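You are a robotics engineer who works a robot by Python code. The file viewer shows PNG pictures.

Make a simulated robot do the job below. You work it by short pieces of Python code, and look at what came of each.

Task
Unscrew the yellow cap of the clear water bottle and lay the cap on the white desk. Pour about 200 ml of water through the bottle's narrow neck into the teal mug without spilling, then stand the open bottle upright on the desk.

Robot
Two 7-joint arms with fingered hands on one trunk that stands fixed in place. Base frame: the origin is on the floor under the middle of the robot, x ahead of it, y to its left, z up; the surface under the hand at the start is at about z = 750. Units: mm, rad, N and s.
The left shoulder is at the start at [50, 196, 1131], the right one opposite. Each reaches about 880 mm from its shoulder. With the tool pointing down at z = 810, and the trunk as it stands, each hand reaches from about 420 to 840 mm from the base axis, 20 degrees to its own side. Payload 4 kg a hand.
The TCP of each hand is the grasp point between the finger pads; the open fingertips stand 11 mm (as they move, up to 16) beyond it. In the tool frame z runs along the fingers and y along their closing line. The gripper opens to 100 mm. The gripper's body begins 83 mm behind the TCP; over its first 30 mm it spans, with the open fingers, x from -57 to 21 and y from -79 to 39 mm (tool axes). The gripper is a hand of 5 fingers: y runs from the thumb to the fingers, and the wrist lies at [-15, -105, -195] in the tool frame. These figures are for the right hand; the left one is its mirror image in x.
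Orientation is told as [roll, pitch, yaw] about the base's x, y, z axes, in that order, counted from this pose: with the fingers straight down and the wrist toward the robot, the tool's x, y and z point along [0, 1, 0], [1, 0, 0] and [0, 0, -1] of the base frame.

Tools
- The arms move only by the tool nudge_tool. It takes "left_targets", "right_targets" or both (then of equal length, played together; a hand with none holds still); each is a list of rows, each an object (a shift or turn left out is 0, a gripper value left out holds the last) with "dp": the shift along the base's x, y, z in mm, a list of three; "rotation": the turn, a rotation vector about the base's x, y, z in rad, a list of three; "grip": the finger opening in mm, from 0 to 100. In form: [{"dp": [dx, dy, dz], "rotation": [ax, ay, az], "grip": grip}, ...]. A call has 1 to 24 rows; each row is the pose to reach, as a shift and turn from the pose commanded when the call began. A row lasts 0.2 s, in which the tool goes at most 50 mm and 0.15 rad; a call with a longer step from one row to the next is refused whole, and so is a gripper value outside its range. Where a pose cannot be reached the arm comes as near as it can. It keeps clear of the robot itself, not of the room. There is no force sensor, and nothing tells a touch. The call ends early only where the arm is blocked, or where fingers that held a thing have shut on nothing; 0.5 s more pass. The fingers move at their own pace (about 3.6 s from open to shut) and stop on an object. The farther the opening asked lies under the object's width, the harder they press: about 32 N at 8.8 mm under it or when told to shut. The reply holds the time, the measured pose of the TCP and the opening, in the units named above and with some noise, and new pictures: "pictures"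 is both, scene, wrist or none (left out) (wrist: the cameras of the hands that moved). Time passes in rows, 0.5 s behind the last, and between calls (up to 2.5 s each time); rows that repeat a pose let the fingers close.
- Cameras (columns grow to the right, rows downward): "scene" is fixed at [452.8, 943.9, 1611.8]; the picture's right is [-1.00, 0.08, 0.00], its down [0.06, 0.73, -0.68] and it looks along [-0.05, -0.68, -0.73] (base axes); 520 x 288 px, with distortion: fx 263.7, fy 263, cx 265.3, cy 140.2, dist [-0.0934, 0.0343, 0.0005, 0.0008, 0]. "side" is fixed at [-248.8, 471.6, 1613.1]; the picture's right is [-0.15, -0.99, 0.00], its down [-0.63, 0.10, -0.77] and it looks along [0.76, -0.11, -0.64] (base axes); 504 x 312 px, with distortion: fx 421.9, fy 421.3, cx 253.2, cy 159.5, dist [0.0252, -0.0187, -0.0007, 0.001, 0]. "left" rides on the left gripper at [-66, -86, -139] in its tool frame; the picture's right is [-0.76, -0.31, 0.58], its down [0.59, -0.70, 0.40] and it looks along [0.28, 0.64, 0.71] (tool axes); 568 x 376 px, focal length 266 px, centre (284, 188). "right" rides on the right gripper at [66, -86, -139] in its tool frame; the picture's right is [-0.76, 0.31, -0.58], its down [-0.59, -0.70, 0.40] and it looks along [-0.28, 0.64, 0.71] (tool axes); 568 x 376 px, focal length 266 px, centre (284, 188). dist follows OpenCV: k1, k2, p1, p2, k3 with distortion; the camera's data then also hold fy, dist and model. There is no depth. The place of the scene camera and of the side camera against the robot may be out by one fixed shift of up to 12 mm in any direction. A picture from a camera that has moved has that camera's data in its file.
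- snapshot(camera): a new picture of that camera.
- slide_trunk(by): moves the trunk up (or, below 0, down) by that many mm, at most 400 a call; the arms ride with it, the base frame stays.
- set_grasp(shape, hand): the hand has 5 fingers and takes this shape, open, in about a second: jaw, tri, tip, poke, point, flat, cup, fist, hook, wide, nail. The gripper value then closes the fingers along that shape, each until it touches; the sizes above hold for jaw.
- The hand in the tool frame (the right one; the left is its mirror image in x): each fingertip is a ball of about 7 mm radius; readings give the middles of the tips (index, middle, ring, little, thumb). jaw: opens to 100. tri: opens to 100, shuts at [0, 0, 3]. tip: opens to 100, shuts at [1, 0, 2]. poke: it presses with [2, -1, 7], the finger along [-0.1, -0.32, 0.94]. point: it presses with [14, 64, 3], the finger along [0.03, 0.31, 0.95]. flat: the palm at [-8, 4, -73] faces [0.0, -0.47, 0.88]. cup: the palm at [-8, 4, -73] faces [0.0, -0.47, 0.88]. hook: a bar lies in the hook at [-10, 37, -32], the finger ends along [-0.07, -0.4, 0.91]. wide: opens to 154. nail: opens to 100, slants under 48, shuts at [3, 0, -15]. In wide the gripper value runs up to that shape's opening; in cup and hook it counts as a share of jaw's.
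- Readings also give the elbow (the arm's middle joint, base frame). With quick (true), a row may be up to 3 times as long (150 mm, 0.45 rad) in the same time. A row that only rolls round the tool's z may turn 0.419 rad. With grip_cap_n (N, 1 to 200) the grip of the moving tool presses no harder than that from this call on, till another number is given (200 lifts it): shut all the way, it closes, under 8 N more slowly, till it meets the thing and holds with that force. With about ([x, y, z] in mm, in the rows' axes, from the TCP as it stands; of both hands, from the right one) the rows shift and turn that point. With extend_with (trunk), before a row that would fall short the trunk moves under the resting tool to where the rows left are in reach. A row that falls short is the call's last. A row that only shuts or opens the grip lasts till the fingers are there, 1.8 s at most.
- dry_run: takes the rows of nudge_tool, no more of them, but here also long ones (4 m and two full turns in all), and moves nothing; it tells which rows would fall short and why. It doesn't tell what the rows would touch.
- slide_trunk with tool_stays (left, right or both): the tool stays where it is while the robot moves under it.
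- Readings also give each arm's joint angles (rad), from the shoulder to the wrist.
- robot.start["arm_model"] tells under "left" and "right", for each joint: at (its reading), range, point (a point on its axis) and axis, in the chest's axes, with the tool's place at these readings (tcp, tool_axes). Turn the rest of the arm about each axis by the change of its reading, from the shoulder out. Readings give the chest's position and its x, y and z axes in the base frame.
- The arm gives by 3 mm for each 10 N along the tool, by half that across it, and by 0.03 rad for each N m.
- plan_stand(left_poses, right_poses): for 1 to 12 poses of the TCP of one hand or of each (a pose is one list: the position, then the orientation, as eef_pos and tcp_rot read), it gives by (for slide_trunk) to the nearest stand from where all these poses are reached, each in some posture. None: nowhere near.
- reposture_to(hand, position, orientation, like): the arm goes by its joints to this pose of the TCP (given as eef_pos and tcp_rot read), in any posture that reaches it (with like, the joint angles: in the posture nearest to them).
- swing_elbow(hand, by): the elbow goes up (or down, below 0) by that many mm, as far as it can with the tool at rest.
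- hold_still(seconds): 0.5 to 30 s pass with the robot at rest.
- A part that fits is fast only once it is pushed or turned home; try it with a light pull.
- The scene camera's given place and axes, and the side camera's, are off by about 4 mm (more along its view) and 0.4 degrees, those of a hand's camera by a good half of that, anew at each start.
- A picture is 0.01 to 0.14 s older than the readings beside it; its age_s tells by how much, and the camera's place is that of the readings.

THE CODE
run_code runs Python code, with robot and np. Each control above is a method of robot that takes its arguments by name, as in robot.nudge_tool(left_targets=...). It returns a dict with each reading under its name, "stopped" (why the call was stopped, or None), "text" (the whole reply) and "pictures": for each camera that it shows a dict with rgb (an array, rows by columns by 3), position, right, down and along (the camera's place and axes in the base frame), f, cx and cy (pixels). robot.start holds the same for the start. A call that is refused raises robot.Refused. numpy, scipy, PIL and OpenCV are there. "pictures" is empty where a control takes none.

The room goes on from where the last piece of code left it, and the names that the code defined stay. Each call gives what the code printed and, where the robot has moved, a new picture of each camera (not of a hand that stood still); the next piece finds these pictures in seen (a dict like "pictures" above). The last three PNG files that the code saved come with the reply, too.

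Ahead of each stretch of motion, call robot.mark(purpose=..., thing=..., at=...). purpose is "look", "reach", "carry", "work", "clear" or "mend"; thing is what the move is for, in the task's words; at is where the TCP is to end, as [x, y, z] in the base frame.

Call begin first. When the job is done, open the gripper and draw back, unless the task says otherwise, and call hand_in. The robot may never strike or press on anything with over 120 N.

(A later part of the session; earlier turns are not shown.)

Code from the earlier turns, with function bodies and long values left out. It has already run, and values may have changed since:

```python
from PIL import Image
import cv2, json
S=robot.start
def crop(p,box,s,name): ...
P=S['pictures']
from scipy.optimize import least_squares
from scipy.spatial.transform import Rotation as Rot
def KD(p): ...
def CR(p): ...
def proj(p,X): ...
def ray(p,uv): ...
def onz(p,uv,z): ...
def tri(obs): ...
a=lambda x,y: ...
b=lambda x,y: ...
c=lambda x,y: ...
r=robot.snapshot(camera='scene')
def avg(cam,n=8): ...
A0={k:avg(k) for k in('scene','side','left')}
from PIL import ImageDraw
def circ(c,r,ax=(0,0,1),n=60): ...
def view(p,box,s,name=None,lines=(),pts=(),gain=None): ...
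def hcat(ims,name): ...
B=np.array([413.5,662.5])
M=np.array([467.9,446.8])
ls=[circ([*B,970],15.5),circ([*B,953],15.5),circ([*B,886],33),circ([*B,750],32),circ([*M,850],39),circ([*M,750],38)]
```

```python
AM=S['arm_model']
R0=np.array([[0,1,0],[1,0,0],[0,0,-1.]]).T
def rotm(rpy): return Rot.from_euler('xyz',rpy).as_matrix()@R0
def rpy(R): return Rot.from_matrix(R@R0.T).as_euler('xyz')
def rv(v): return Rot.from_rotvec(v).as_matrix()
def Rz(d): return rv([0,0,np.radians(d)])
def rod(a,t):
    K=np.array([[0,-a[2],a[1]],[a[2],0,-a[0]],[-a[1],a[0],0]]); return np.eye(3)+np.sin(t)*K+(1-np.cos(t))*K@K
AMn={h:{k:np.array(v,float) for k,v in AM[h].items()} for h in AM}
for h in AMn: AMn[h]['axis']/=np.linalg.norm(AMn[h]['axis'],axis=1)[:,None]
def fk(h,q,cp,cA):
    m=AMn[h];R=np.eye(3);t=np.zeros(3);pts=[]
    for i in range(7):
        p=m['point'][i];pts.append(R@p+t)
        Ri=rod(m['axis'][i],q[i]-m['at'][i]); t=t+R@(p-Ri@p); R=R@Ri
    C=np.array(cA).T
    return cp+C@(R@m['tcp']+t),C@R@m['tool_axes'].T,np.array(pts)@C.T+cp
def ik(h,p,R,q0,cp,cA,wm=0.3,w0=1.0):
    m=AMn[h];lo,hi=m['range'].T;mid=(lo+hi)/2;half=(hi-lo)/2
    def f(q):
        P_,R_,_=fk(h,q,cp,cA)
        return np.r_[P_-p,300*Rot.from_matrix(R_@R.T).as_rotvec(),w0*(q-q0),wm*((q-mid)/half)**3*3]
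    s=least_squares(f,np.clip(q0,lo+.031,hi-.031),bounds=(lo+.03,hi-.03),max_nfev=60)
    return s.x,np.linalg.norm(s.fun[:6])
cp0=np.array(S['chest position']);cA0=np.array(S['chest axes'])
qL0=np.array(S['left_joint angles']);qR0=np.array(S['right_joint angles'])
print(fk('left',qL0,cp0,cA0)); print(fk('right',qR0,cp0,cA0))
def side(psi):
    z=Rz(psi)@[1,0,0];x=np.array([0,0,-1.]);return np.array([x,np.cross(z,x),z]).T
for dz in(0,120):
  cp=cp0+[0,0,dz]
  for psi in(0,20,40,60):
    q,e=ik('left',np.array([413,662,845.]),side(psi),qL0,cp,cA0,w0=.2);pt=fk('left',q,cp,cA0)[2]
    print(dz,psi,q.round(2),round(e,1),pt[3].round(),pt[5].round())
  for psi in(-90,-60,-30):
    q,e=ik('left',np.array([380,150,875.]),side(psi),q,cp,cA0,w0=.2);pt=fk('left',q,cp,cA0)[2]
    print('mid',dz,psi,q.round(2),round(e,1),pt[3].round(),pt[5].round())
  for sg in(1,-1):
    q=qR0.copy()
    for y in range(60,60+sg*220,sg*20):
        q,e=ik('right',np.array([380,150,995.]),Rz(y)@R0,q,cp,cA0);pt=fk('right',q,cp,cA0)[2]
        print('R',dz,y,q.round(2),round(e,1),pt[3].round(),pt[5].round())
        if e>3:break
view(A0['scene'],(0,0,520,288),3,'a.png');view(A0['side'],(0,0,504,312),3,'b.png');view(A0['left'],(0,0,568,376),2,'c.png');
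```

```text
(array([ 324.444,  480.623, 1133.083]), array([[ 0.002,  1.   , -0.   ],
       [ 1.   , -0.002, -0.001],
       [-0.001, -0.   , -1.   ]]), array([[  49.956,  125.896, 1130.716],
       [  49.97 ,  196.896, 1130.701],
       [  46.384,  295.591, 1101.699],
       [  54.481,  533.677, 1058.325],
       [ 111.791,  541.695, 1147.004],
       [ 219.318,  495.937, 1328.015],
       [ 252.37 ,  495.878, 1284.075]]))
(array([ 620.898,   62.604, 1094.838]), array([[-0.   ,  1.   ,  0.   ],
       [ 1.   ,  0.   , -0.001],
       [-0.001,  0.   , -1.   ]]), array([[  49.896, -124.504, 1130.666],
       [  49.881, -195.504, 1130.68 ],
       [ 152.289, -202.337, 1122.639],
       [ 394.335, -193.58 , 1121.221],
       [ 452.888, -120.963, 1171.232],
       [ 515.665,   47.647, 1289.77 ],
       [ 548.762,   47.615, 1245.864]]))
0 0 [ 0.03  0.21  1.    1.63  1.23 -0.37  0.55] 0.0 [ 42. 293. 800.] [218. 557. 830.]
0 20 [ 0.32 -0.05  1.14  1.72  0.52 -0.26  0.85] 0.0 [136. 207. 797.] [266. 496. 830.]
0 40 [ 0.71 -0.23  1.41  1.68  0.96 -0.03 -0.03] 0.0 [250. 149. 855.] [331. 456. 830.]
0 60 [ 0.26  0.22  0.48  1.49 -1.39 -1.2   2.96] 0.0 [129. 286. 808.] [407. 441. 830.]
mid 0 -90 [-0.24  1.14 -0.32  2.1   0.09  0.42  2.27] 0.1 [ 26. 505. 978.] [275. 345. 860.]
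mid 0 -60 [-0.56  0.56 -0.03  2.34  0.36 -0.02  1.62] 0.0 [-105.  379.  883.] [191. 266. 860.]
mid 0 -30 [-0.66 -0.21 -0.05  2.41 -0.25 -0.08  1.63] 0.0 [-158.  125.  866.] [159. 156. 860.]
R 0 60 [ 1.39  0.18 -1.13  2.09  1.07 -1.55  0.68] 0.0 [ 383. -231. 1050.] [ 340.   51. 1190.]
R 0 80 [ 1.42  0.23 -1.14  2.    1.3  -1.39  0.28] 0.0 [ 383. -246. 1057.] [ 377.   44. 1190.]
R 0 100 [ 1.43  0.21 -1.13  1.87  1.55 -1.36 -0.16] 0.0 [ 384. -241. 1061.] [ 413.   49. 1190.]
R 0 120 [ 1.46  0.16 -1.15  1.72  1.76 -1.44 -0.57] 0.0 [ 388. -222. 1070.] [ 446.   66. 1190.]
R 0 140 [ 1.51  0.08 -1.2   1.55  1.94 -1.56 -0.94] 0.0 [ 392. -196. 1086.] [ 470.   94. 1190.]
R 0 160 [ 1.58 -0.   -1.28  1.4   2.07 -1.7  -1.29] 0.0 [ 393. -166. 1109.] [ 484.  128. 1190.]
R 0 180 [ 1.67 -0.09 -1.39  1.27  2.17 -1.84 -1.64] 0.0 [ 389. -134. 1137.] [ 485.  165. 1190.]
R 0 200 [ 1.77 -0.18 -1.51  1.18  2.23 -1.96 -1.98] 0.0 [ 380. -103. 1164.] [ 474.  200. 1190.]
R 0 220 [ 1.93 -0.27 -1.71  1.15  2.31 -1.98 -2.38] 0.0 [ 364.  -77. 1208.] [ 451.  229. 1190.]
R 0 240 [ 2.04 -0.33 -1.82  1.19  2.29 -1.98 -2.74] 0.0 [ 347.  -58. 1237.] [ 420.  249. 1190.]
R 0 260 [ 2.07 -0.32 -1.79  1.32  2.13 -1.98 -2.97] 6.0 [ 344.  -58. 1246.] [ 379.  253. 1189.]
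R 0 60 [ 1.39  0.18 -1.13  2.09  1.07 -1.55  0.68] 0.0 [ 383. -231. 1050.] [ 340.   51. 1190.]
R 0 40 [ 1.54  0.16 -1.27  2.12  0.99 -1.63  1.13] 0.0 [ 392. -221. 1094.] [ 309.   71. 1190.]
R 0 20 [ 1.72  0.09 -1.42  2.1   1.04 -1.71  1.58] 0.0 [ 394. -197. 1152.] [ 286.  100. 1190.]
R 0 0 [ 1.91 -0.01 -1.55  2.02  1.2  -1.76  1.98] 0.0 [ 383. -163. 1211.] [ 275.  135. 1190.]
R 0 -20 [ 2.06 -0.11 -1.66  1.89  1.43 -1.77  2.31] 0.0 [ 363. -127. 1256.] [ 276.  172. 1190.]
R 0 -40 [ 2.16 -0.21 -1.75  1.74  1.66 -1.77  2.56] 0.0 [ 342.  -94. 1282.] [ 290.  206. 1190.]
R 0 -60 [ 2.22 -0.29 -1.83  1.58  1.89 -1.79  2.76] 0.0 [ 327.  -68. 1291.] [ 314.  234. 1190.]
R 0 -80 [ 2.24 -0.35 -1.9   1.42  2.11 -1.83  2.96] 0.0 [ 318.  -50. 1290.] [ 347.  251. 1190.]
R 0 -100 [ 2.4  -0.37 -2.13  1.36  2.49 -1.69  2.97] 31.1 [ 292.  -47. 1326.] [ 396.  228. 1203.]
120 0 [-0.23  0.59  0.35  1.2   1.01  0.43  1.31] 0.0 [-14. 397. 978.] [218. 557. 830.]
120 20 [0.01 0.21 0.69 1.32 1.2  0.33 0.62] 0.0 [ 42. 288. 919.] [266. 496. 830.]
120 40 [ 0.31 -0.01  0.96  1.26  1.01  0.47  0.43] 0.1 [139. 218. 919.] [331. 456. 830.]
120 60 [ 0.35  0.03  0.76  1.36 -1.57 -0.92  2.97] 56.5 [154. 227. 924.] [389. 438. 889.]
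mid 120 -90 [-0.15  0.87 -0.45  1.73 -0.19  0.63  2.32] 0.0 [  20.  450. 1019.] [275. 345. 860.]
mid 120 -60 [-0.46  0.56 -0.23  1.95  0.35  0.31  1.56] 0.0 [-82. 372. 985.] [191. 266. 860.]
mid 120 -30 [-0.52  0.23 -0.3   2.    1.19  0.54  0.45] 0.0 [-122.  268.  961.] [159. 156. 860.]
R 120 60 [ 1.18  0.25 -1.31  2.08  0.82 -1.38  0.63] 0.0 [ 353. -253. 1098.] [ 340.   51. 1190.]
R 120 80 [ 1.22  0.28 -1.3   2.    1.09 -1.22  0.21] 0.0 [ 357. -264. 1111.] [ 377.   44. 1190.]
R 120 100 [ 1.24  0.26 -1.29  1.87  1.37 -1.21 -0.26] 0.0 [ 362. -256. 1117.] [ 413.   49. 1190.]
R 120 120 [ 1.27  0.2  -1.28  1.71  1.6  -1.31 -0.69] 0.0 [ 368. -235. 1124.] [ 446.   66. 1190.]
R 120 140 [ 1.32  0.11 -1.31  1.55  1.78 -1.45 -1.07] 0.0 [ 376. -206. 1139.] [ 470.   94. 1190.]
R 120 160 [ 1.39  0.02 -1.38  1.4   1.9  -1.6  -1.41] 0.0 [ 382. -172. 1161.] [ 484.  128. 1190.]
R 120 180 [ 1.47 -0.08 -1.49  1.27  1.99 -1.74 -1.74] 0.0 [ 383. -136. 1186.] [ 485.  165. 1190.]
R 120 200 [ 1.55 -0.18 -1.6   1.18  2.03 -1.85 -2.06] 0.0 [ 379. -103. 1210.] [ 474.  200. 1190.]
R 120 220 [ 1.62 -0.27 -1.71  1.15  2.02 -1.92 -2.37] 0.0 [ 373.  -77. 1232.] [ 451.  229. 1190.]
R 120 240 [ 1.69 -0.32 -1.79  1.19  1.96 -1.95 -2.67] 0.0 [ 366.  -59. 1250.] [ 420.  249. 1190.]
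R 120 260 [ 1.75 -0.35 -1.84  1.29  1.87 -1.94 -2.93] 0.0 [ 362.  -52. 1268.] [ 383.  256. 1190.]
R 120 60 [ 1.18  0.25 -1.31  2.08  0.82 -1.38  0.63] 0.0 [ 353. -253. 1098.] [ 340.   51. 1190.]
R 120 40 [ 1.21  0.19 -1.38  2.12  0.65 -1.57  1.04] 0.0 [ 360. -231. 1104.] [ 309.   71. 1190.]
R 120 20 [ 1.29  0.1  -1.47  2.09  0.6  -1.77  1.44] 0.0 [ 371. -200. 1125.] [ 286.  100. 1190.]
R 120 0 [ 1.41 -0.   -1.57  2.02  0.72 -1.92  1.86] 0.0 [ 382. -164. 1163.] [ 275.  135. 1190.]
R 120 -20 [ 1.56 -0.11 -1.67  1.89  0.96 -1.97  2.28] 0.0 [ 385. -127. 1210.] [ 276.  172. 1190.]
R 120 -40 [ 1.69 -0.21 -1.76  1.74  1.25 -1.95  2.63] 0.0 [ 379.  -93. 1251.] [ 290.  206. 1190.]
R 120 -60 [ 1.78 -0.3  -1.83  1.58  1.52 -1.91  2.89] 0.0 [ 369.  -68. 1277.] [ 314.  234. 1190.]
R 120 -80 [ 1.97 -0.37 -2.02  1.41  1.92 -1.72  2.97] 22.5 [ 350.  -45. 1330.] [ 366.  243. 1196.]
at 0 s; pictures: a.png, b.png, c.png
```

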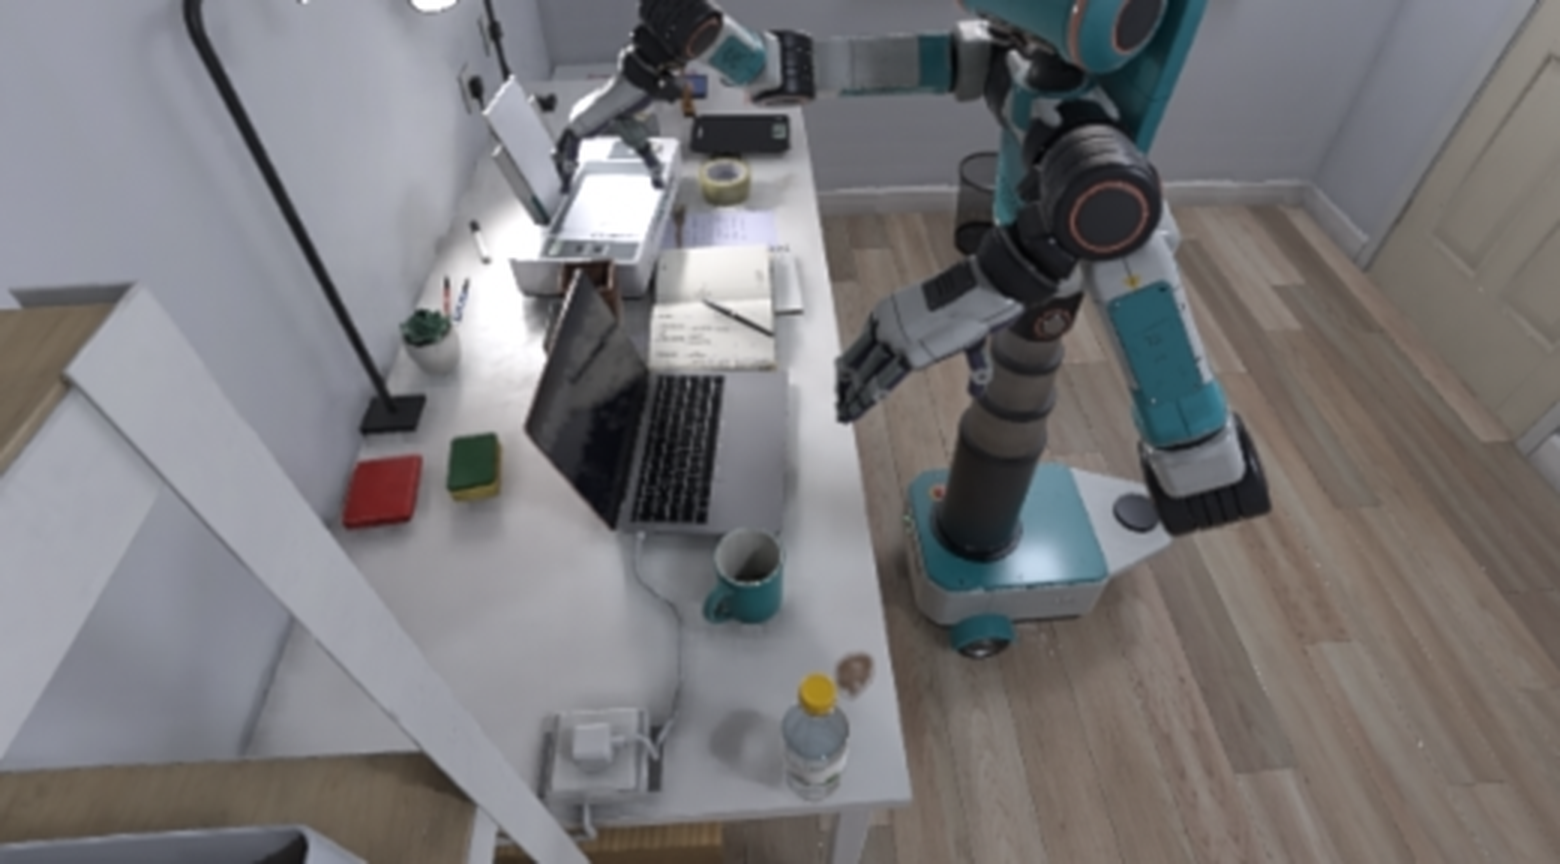

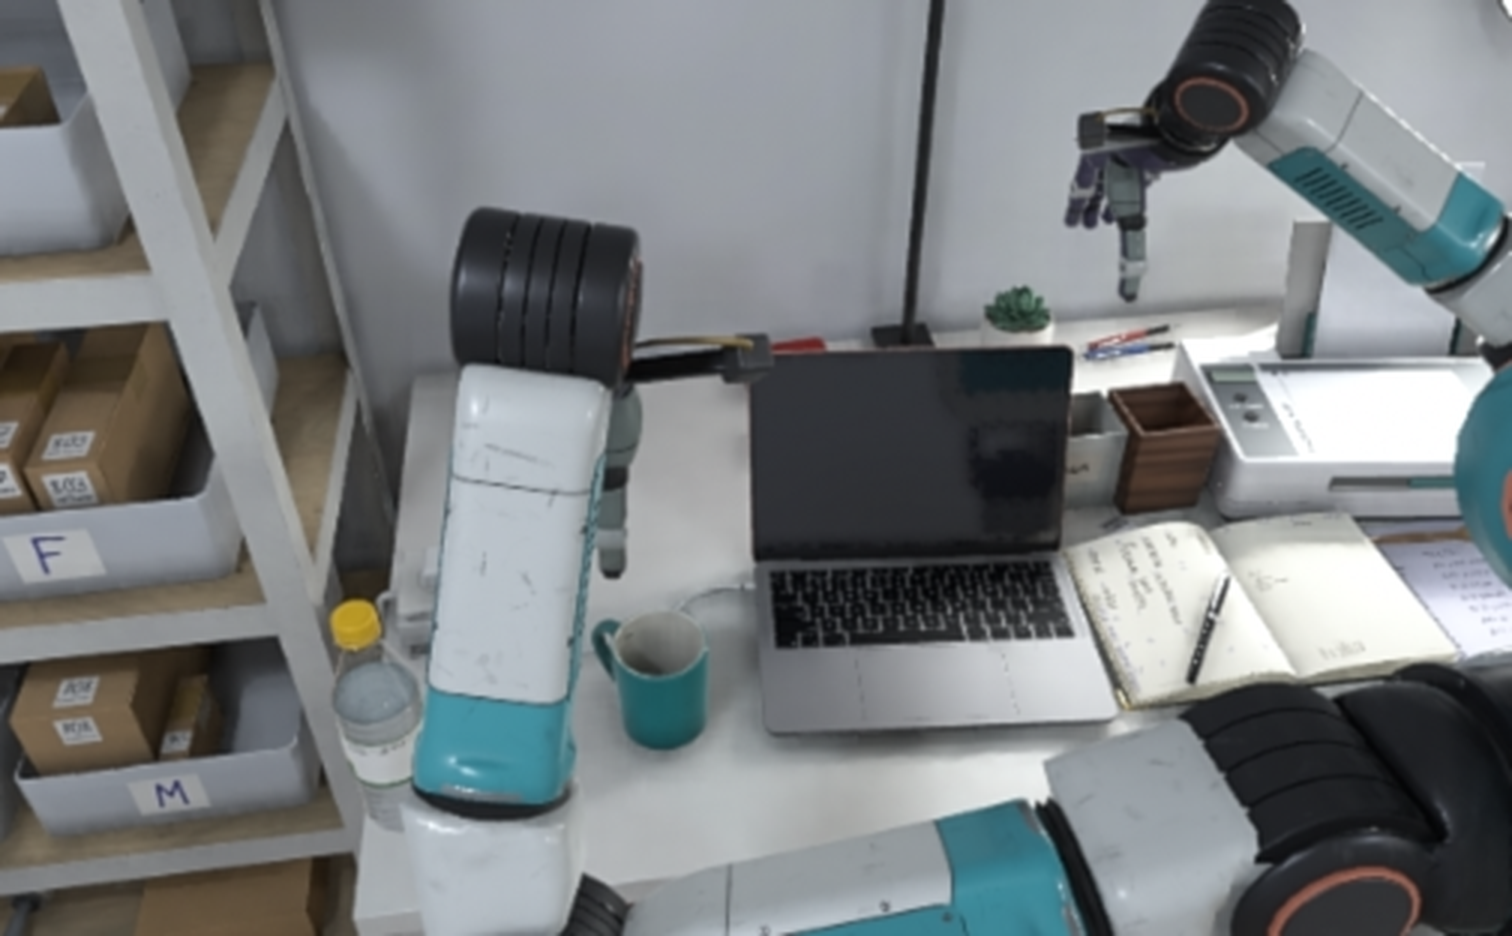

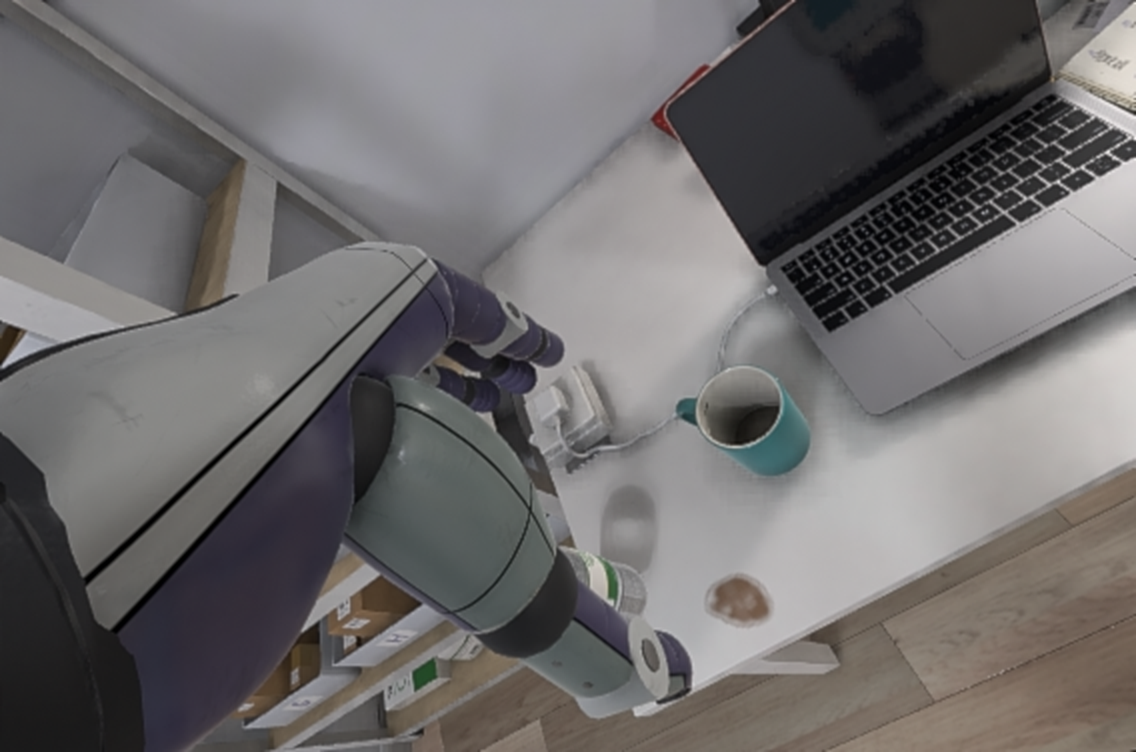

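```python
def vline(obs):
    A=[];bb=[]
    for p,uv in obs:
        d=ray(p,uv)[:2];n=np.array([-d[1],d[0]])/np.linalg.norm(d);A.append(n);bb.append(n@p['position'][:2])
    return np.linalg.lstsq(np.array(A),np.array(bb),rcond=None)[0]
print('post',vline([(P['scene'],(95/3,345/3)),(P['scene'],(560/3,860/3)),(P['side'],(100/3,0)),(P['side'],(345/3,850/3))]))
print('screen top L',tri([(P['scene'],(527/3,428/3)),(P['side'],(752/3,358/3))]),'R',tri([(P['scene'],(579/3,272/3)),(P['side'],(1072/3,348/3))]))
print('laptop FR',tri([(P['scene'],(786/3,370/3)),(P['side'],(1115/3,720/3))]))
print('edge',[onz(P['scene'],(u/3,v/3),750).round() for u,v in[(908,798),(868,500),(835,300),(810,150)]])
cur={'left':[np.array(S['left_eef_pos']),R0.copy()],'right':[np.array(S['right_eef_pos']),R0.copy()]}
def rows(h,poses):
    p0,R_=cur[h];out=[]
    for ps in poses:
        r={'dp':(np.array(ps[0])-p0).tolist(),'rotation':Rot.from_matrix(ps[1]@R_.T).as_rotvec().tolist()}
        if len(ps)>2 and ps[2] is not None:r['grip']=float(ps[2])
        out.append(r)
    return out
def steps(h,poses):
    L=[cur[h]]+list(poses)
    return max(np.linalg.norm(L[i+1][0]-L[i][0]) for i in range(len(poses))),max(Rot.from_matrix(L[i+1][1]@L[i][1].T).magnitude() for i in range(len(poses)))
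def slerp(Ra,Rb,s): return rv(s*Rot.from_matrix(Rb@Ra.T).as_rotvec())@Ra
def ease(n,k=.25):
    t=np.arange(1,n+1)/n; v=1/(1-k)
    return np.where(t<k,v*t*t/(2*k),np.where(t>1-k,1-v*(1-t)**2/(2*k),v*(t-k/2)))
def bez(pts,s):
    pts=[np.array(p,float) for p in pts]
    while len(pts)>1: pts=[(1-s)*pts[i]+s*pts[i+1] for i in range(len(pts)-1)]
    return pts[0]
def dry(left=None,right=None,**k):
    if left:k['left_targets']=rows('left',left)
    if right:k['right_targets']=rows('right',right)
    r=robot.dry_run(**k);print(r['text']);return r
LOG=[]
def go(left=None,right=None,show=True,**k):
    global last
    if left:k['left_targets']=rows('left',left)
    if right:k['right_targets']=rows('right',right)
    r=robot.nudge_tool(**k);last=r;LOG.append(r)
    for h,L in(('left',left),('right',right)):
        if L:
            cur[h]=[np.array(L[-1][0],float),L[-1][1].copy()] if not r['stopped'] else [np.array(r[h+'_eef_pos']),rotm(r[h+'_tcp_rot'])]
            if show:print(h,'t',r['time'],'pos',r[h+'_eef_pos'],'err',(np.array(r[h+'_eef_pos'])-L[-1][0]).round(1),Rot.from_matrix(rotm(r[h+'_tcp_rot'])@L[-1][1].T).as_rotvec().round(3),'grip',r[h+'_grip_width'],'q',r[h+'_joint angles'],'elbow',r[h+'_elbow'])
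    if r['stopped']:print('STOPPED',r['text'])
    return r
psi=10;Rg=side(psi);zg=Rg[:,2]
pre=np.array([*B,850])-105*zg
path=[(bez([cur['left'][0],[300,620,1010],pre],s),slerp(R0,Rg,s)) for s in ease(20,.2)]
print(steps('left',path))
hb=np.array([[x,y,z] for x in(-24,58) for y in(-68,67) for z in(-60,11)])
q=qL0
for p,R in path:
    W=hb@R.T+p;q,e=ik('left',p,R,q,cp0,cA0);pt=fk('left',q,cp0,cA0)[2]
    print(p.round(),np.linalg.norm(W[:,:2]-B,axis=1).min().round(),W[:,2].min().round(),q.round(2),round(e,1),pt[3].round(),pt[5].round())
r=dry(path);print(r.keys())
r=dry([path[6],path[13],path[-1],(np.array([*B,850])+15*zg,Rg),(np.array([370,560,930]),side(-5)),(np.array([380,170,875]),side(-65))])
```

```text
post [621.614 781.923]
screen top L (array([706.147, 333.631, 961.394]), [np.float64(2.0), np.float64(2.0)]) R (array([681.679,  37.977, 957.642]), [np.float64(0.9), np.float64(0.9)])
laptop FR (array([397.218,  68.49 , 774.171]), [np.float64(3.6), np.float64(3.6)])
edge [array([316., 694., 750.]), array([304., 303., 750.]), array([ 300., -131.,  750.]), array([ 295., -664.,  750.])]
(np.float64(22.19600086745968), 0.13737045663589906)
[ 325.  483. 1130.] 123.0 1118.0 [-0.16  1.28  1.22  2.05  1.54 -1.9   0.23] 0.0 [  42.  534. 1060.] [ 217.  498. 1324.]
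[ 323.  489. 1124.] 114.0 1108.0 [-0.26  1.25  1.31  2.06  1.54 -1.85  0.24] 0.0 [  29.  532. 1053.] [ 210.  506. 1314.]
[ 322.  499. 1115.] 101.0 1093.0 [-0.34  1.19  1.38  2.07  1.53 -1.79  0.25] 0.0 [  13.  527. 1038.] [ 197.  519. 1297.]
[ 319.  513. 1101.] 88.0 1071.0 [-0.39  1.1   1.42  2.08  1.5  -1.71  0.26] 0.0 [  -7.  517. 1016.] [ 180.  534. 1273.]
[ 317.  529. 1085.] 76.0 1046.0 [-0.42  1.    1.44  2.09  1.47 -1.61  0.27] 0.0 [-25. 502. 990.] [ 162.  548. 1243.]
[ 315.  543. 1069.] 68.0 1022.0 [-0.42  0.9   1.44  2.09  1.44 -1.52  0.29] 0.0 [-40. 485. 965.] [ 146.  560. 1212.]
[ 313.  556. 1052.] 65.0 998.0 [-0.4   0.81  1.42  2.1   1.41 -1.44  0.31] 0.0 [-50. 465. 940.] [ 132.  568. 1180.]
[ 311.  569. 1035.] 67.0 974.0 [-0.38  0.71  1.4   2.1   1.37 -1.36  0.33] 0.0 [-56. 444. 915.] [ 119.  573. 1147.]
[ 310.  580. 1018.] 72.0 952.0 [-0.34  0.62  1.38  2.09  1.34 -1.28  0.35] 0.0 [-57. 420. 891.] [ 109.  576. 1113.]
[ 309.  591. 1000.] 64.0 930.0 [-0.3   0.53  1.36  2.09  1.3  -1.2   0.37] 0.0 [-54. 395. 868.] [ 102.  575. 1079.]
[308. 601. 983.] 60.0 909.0 [-0.25  0.44  1.34  2.08  1.26 -1.13  0.39] 0.0 [-47. 369. 848.] [  97.  573. 1046.]
[307. 610. 965.] 62.0 889.0 [-0.21  0.35  1.33  2.06  1.23 -1.05  0.4 ] 0.0 [-38. 342. 831.] [  95.  568. 1012.]
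[307. 618. 946.] 69.0 871.0 [-0.16  0.27  1.31  2.04  1.2  -0.97  0.42] 0.0 [-27. 316. 817.] [ 95. 561. 980.]
[307. 625. 928.] 78.0 853.0 [-0.12  0.19  1.3   2.02  1.17 -0.88  0.44] 0.0 [-14. 291. 806.] [ 98. 552. 948.]
[308. 631. 909.] 88.0 836.0 [-0.08  0.12  1.29  2.    1.15 -0.79  0.46] 0.0 [ -2. 267. 797.] [104. 542. 917.]
[308. 636. 889.] 98.0 821.0 [-0.04  0.06  1.28  1.96  1.14 -0.69  0.49] 0.0 [ 10. 246. 792.] [113. 531. 888.]
[309. 640. 872.] 106.0 808.0 [-0.02  0.01  1.26  1.93  1.13 -0.59  0.53] 0.0 [ 18. 229. 789.] [122. 521. 864.]
[309. 643. 860.] 111.0 799.0 [-0.01 -0.02  1.24  1.91  1.12 -0.51  0.57] 0.0 [ 20. 220. 788.] [130. 513. 848.]
[310. 644. 852.] 114.0 794.0 [-0.02 -0.03  1.21  1.89  1.11 -0.45  0.61] 0.0 [ 18. 216. 788.] [135. 508. 838.]
[310. 644. 850.] 115.0 792.0 [-0.05 -0.02  1.19  1.89  1.09 -0.41  0.65] 0.0 [ 12. 218. 789.] [136. 507. 835.]
every row is in reach
left fingertips at the last pose, as now bent (base frame): [[300.0, 698.0, 857.0], [303.0, 701.0, 840.0], [299.0, 701.0, 823.0], [279.0, 693.0, 808.0], [322.0, 587.0, 851.0]]
dict_keys(['stopped', 'text', 'every row is in reach', 'left fingertips at the last pose, as now bent (base frame)', 'pictures'])
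every row is in reach
left fingertips at the last pose, as now bent (base frame): [[429.0, 193.0, 882.0], [433.0, 190.0, 865.0], [432.0, 194.0, 848.0], [418.0, 211.0, 833.0], [328.0, 142.0, 876.0]]
at 0 s; pictures: scene, side
```

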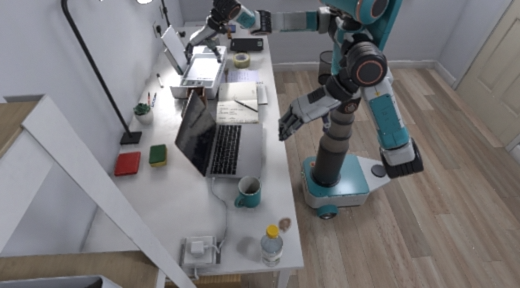

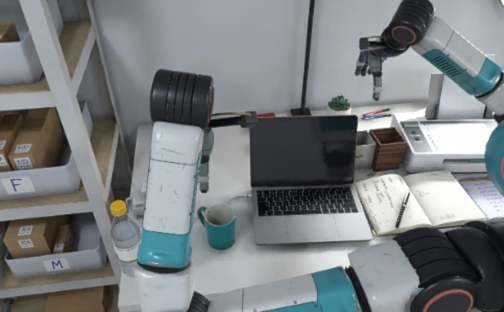

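```python
pre=np.array([*B,848])-105*zg
path=[(bez([cur['left'][0],[295,620,1005],pre],s),slerp(R0,Rg,s)) for s in ease(20,.2)]
robot.mark(purpose='reach',thing='clear water bottle',at=pre.round().tolist())
r=go(path,pictures='both');print(r['text'])
A1={k:avg(k,6) for k in('scene','side','left')}
ls=[circ([*B,969],15.5),circ([*B,952],15.5),circ([*B,886],31),circ([*B,750],32),circ([*B,800],32.5),circ([*B,850],32.5)]
view(A1['left'],(0,0,568,376),3,'a.png',lines=ls)
hcat([view(A1['side'],(100,192,160,285),11,lines=ls),view(A1['side'],(100,192,160,285),11,gain=(50,230))],'b.png')
```

```text
left t 4.7 pos [308.7, 644.3, 848.2] err [-1.4  0.   0.2] [-0.002  0.004  0.001] grip 99.7 q [0.178, -0.087, 1.389, 1.887, 1.129, -0.635, 0.419] elbow [78.7, 196.2, 787.9]
time: 4.7
left_eef_pos: [308.7, 644.3, 848.2]
left_tcp_rot: [-1.567, 0.001, 1.746]
left_grip_width: 99.7
left_shape: jaw
left_fingertips: [[-6.5, 55.4, 0.0], [11.1, 57.0, 4.3], [28.1, 58.1, 0.5], [43.2, 52.9, -20.5], [0.6, -57.4, 3.5]]
left_joint angles: [0.178, -0.087, 1.389, 1.887, 1.129, -0.635, 0.419]
left_elbow: [78.7, 196.2, 787.9]
right_eef_pos: [621.0, 62.2, 1094.5]
right_tcp_rot: [0.001, 0.0, 0.0]
right_grip_width: 100.0
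right_shape: jaw
right_fingertips: [[5.8, 54.8, -0.2], [-10.7, 57.4, 3.5], [-27.5, 57.4, 0.5], [-43.4, 53.1, -21.7], [-0.3, -58.2, 2.4]]
right_joint angles: [1.592, 0.066, -0.949, 1.375, 0.717, -1.838, 0.948]
right_elbow: [393.7, -191.5, 1122.9]
left joints allow a turn about the tool's z of: [0.175, -2.618]
trunk travel left (down, up): [-329.0, 417.0]
chest position: [30.2, 0.9, 1132.8]
chest axes: [[0.995, -0.0002, -0.1], [0.0002, 1.0, -0.0001], [0.1, 0.0001, 0.995]]
at 5 s; pictures: scene, left, side, a.png, b.png
```

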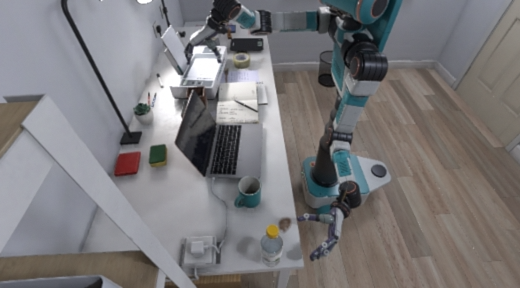

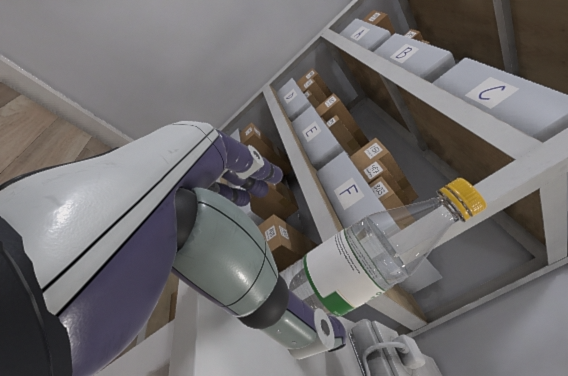

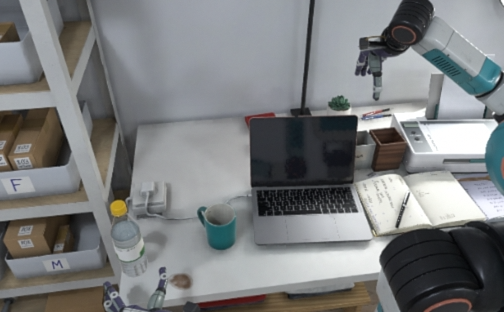

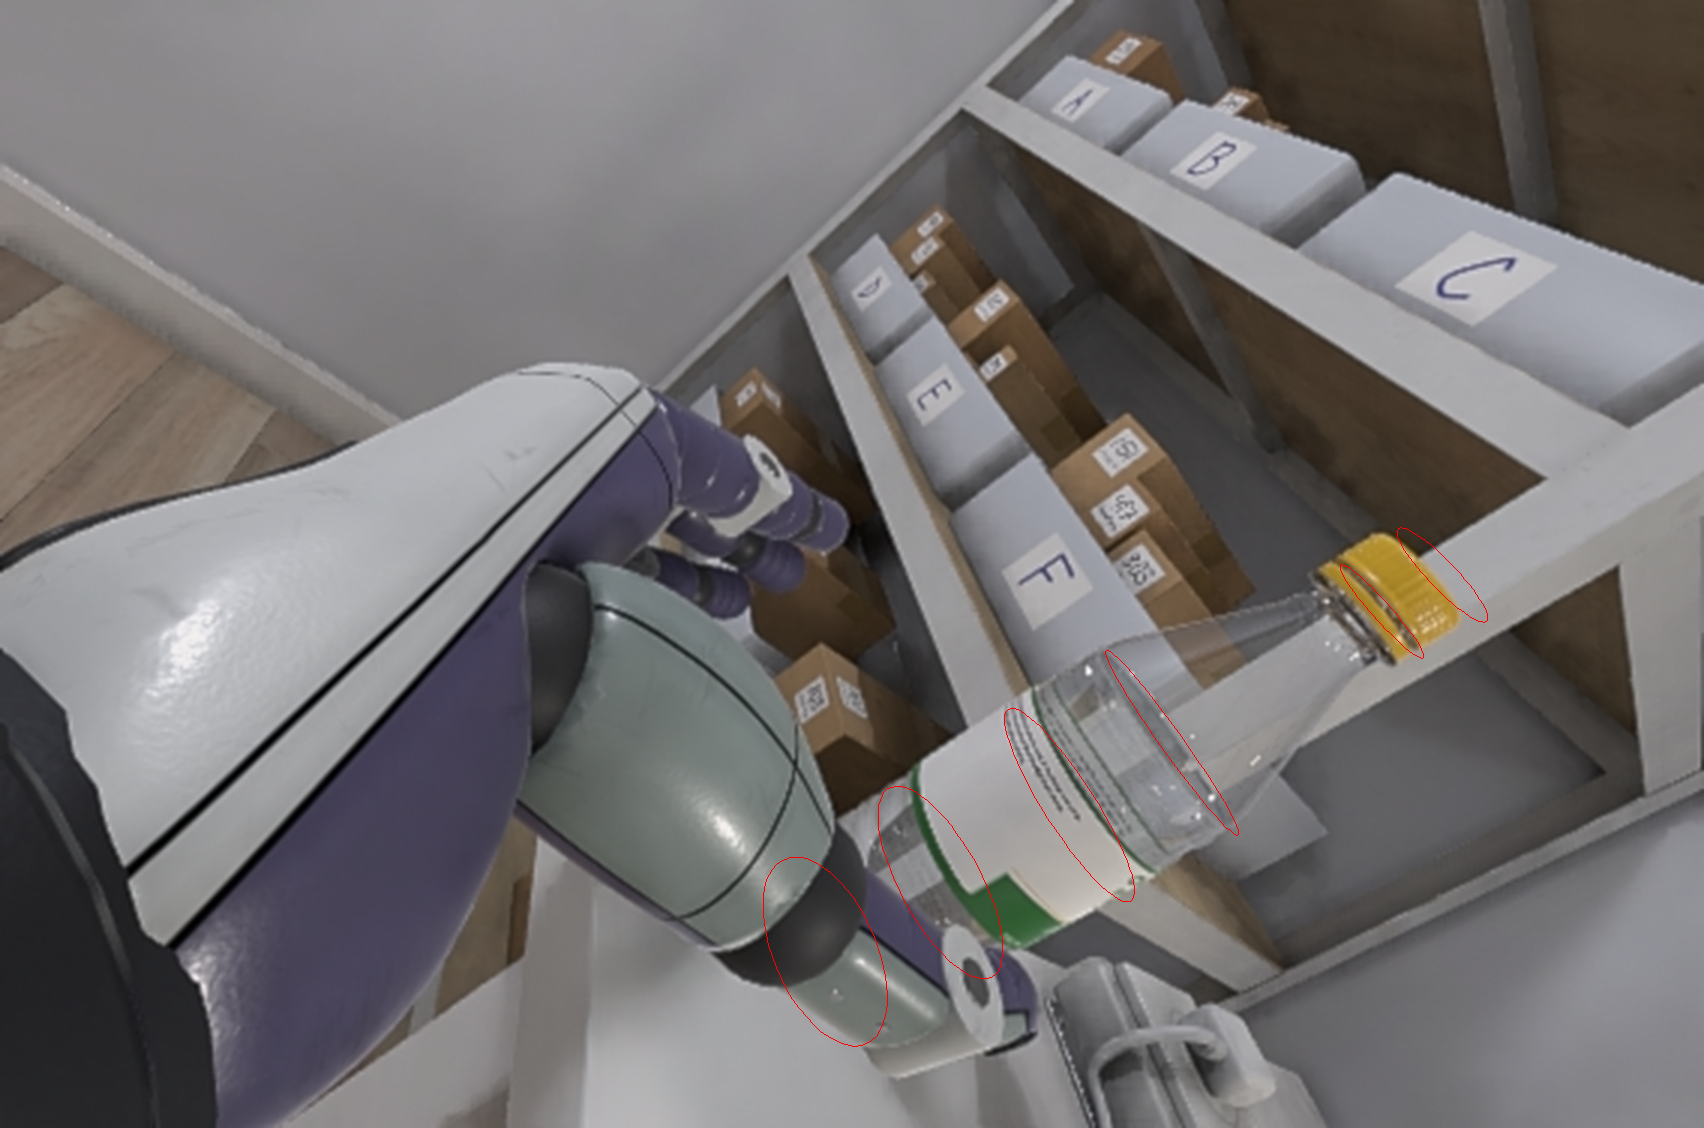

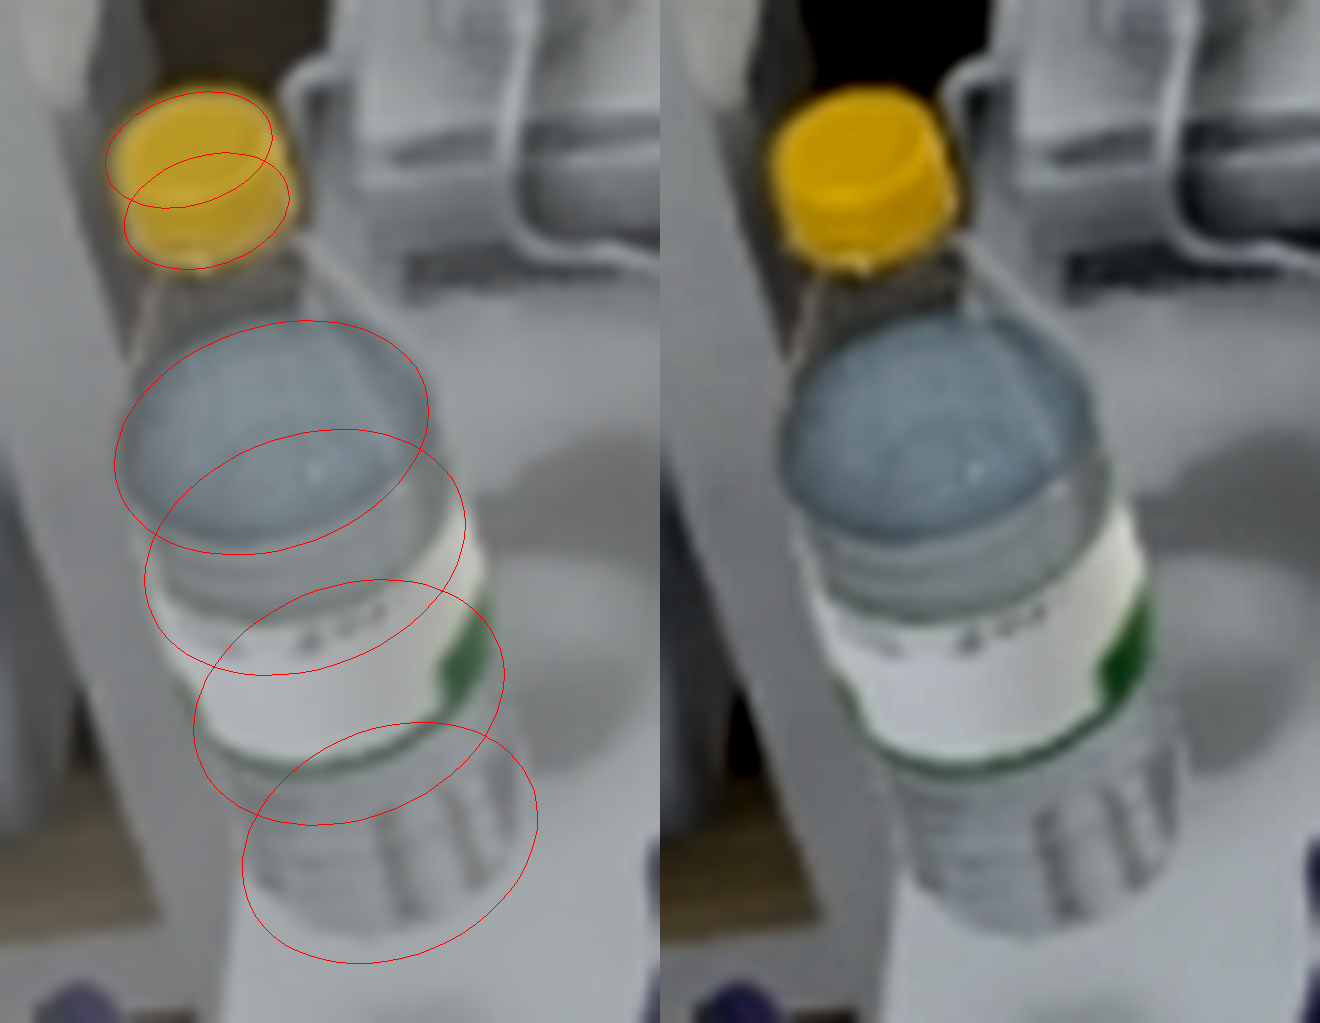

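```python
def rect(p,o,ex,ey,xr,yr,s,grid=10,gain=None,lab=True):
    xs=np.arange(xr[0],xr[1],1/s);ys=np.arange(yr[1],yr[0],-1/s)
    X=np.array(o,float)+xs[None,:,None]*np.array(ex)+ys[:,None,None]*np.array(ey)
    Xc=(X-p['position'])@CR(p).T;K,D=KD(p);x=Xc[...,0]/Xc[...,2];y=Xc[...,1]/Xc[...,2];r2=x*x+y*y;k=1+D[0]*r2+D[1]*r2*r2
    xd=x*k+2*D[2]*x*y+D[3]*(r2+2*x*x);yd=y*k+D[2]*(r2+2*y*y)+2*D[3]*x*y
    out=cv2.remap(p['rgb'],(K[0,0]*xd+K[0,2]-.5).astype(np.float32),(K[1,1]*yd+K[1,2]-.5).astype(np.float32),cv2.INTER_CUBIC)
    if gain: out=np.clip((out.astype(float)-gain[0])*255/(gain[1]-gain[0]),0,255).astype(np.uint8)
    im=Image.fromarray(out);d=ImageDraw.Draw(im)
    if grid:
      for gx in range(int(np.ceil(xr[0]/grid))*grid,int(xr[1]),grid):
        for gy in range(int(np.ceil(yr[0]/grid))*grid,int(yr[1]),grid):
            u,v=(gx-xr[0])*s,(yr[1]-gy)*s;d.line([u-2,v,u+2,v],fill=(255,0,0));d.line([u,v-2,u,v+2],fill=(255,0,0))
            d.text((0,v-5),str(gy),fill=(0,255,0))
        d.text(((gx-xr[0])*s-6,0),str(gx),fill=(0,255,0))
    return im
def axview(p,o,ax,xr,yr,s,**k):
    ax=np.array(ax,float);ex=np.cross(np.array(o)-p['position'],ax);ex/=np.linalg.norm(ex);return rect(p,o,ex,ax,xr,yr,s,**k)
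axview(A1['left'],[*B,0],[0,0,1],(-55,55),(790,985),7).save('a.png')
def tips(r,h): return np.array(r[h+'_fingertips'])@rotm(r[h+'_tcp_rot']).T+r[h+'_eef_pos']
r1=r
def balls(p,T,rad=7): return [circ(t,rad,t-p['position'],24) for t in T]
view(A1['left'],(200,130,380,376),5,'b.png',lines=balls(A1['left'],tips(r,'left')))
hcat([view(A1['scene'],(290,200,350,270),8,lines=balls(A1['scene'],tips(r,'left'))),view(A1['side'],(95,255,180,312),8,lines=balls(A1['side'],tips(r,'left'))),view(A1['side'],(345,45,395,110),8,lines=balls(A1['side'],tips(r,'right')))],'c.png')
print(A1['left']['position'])
```

```text
[188.3 534.2 913. ]
at 5 s; pictures: a.png, b.png, c.png
```

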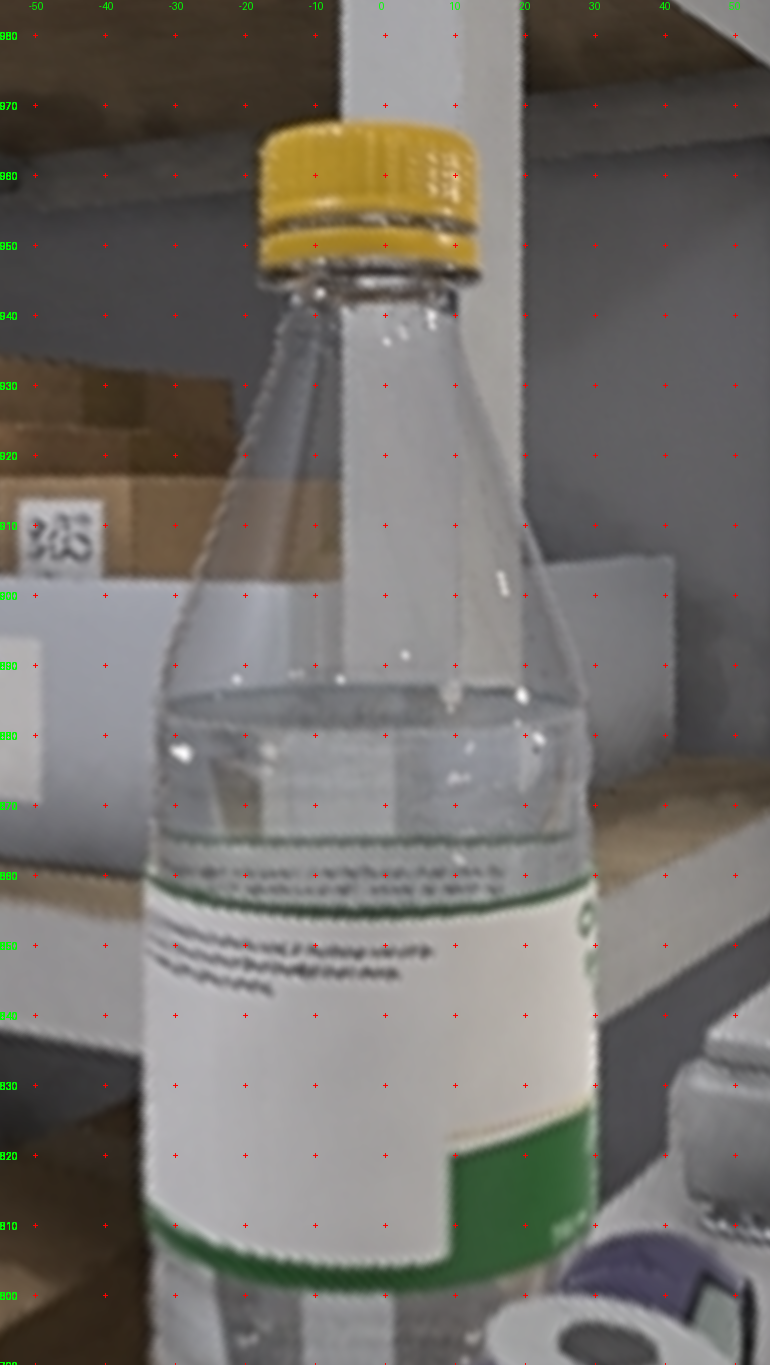

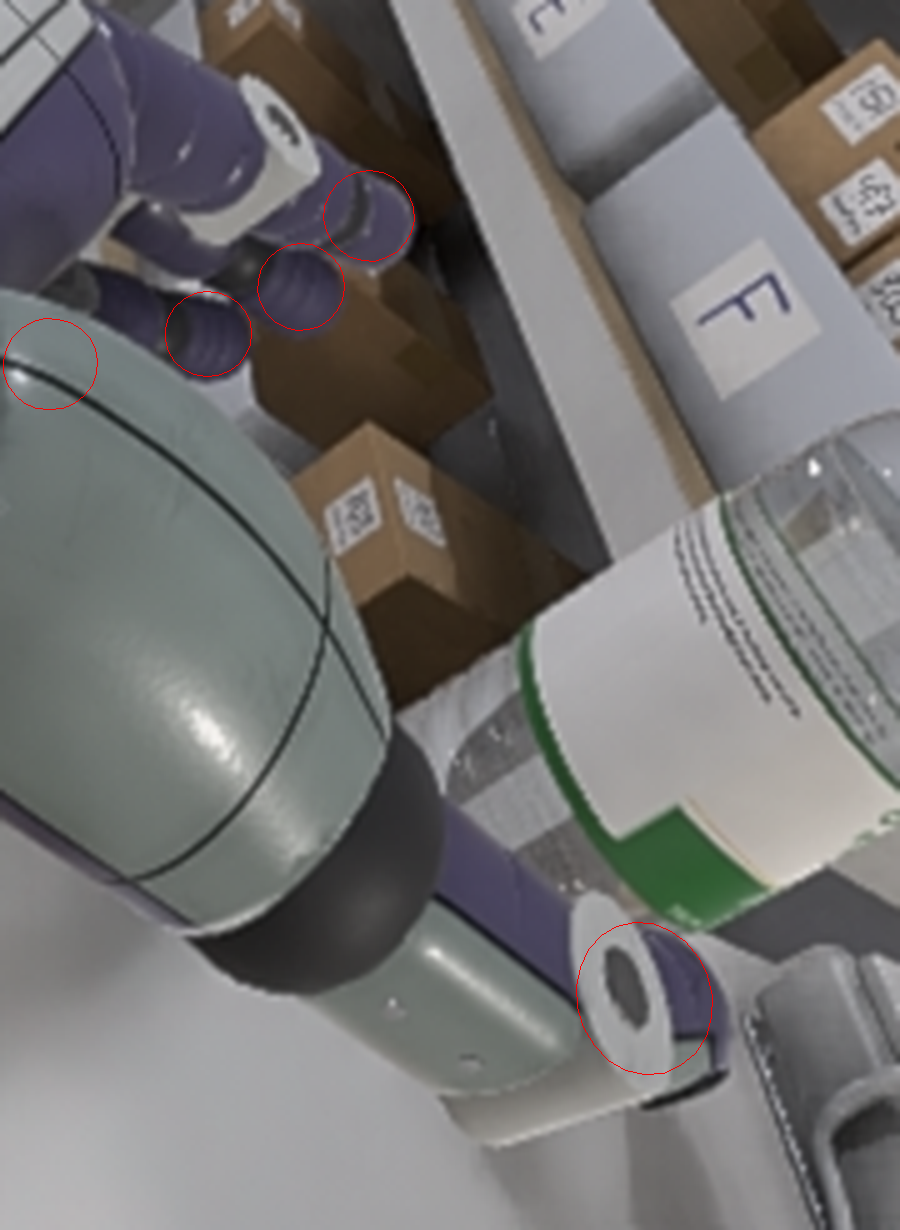

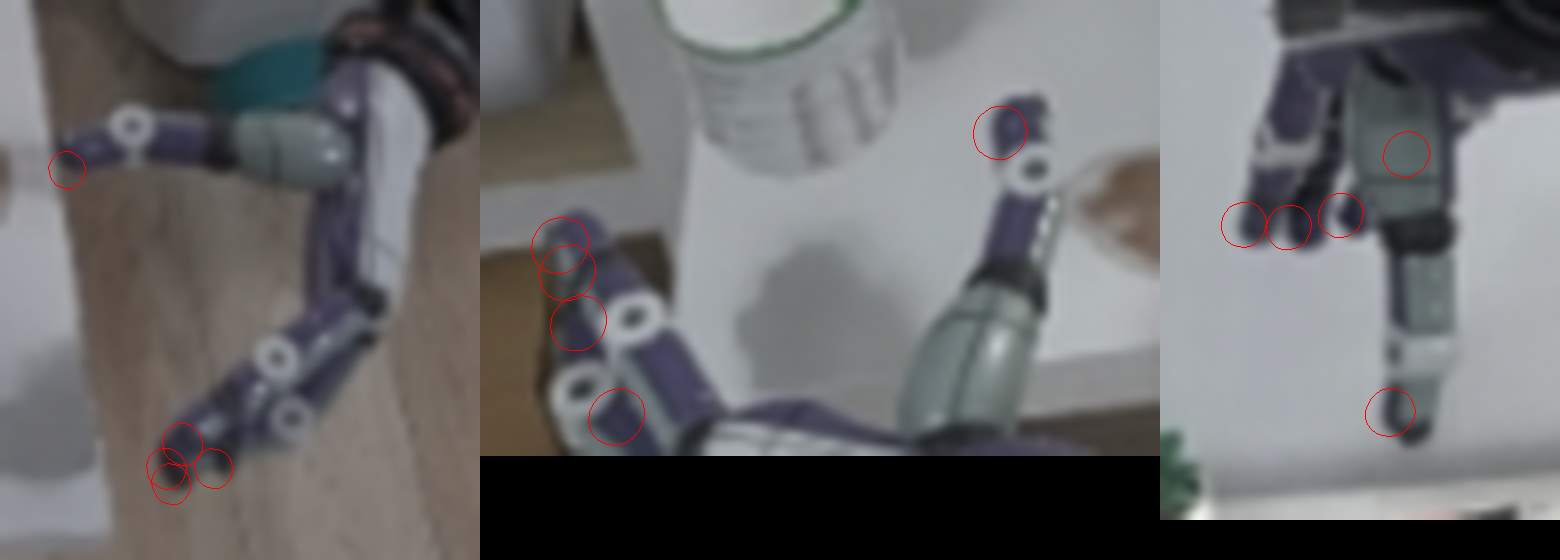

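```python
B=np.array([413.8,665.0])
pL=np.array(r1['left_eef_pos']);RL=rotm(r1['left_tcp_rot'])
hcat([rect(A1['scene'],pL+[0,0,9],-RL[:,1],RL[:,2],(-85,85),(-130,50),5),rect(A1['side'],pL+[0,0,9],-RL[:,1],RL[:,2],(-85,85),(-130,50),5)],'a.png')
# joints of index and thumb (white rings)
for n,o in dict(indexPIP=[(A1['scene'],(290+277/8,200+358/8)),(A1['side'],(95+(634-480)/8,255+318/8)),(A1['left'],(200+283/5,130+125/5))],thumbIP=[(A1['scene'],(290+132/8,200+124/8)),(A1['side'],(95+(1034-480)/8,255+170/8)),(A1['left'],(200+625/5,130+985/5))]).items():
    X,e=tri(o);print(n,RL.T@(X-pL),e)
view(A1['left'],(310,270,370,325),14,'b.png');
```

```text
indexPIP [-18.133  37.692 -38.945] [np.float64(2.0), np.float64(2.0), np.float64(1.3)]
thumbIP [-12.288 -63.174 -23.274] [np.float64(0.7), np.float64(2.2), np.float64(2.2)]
at 5 s; pictures: a.png, b.png
```

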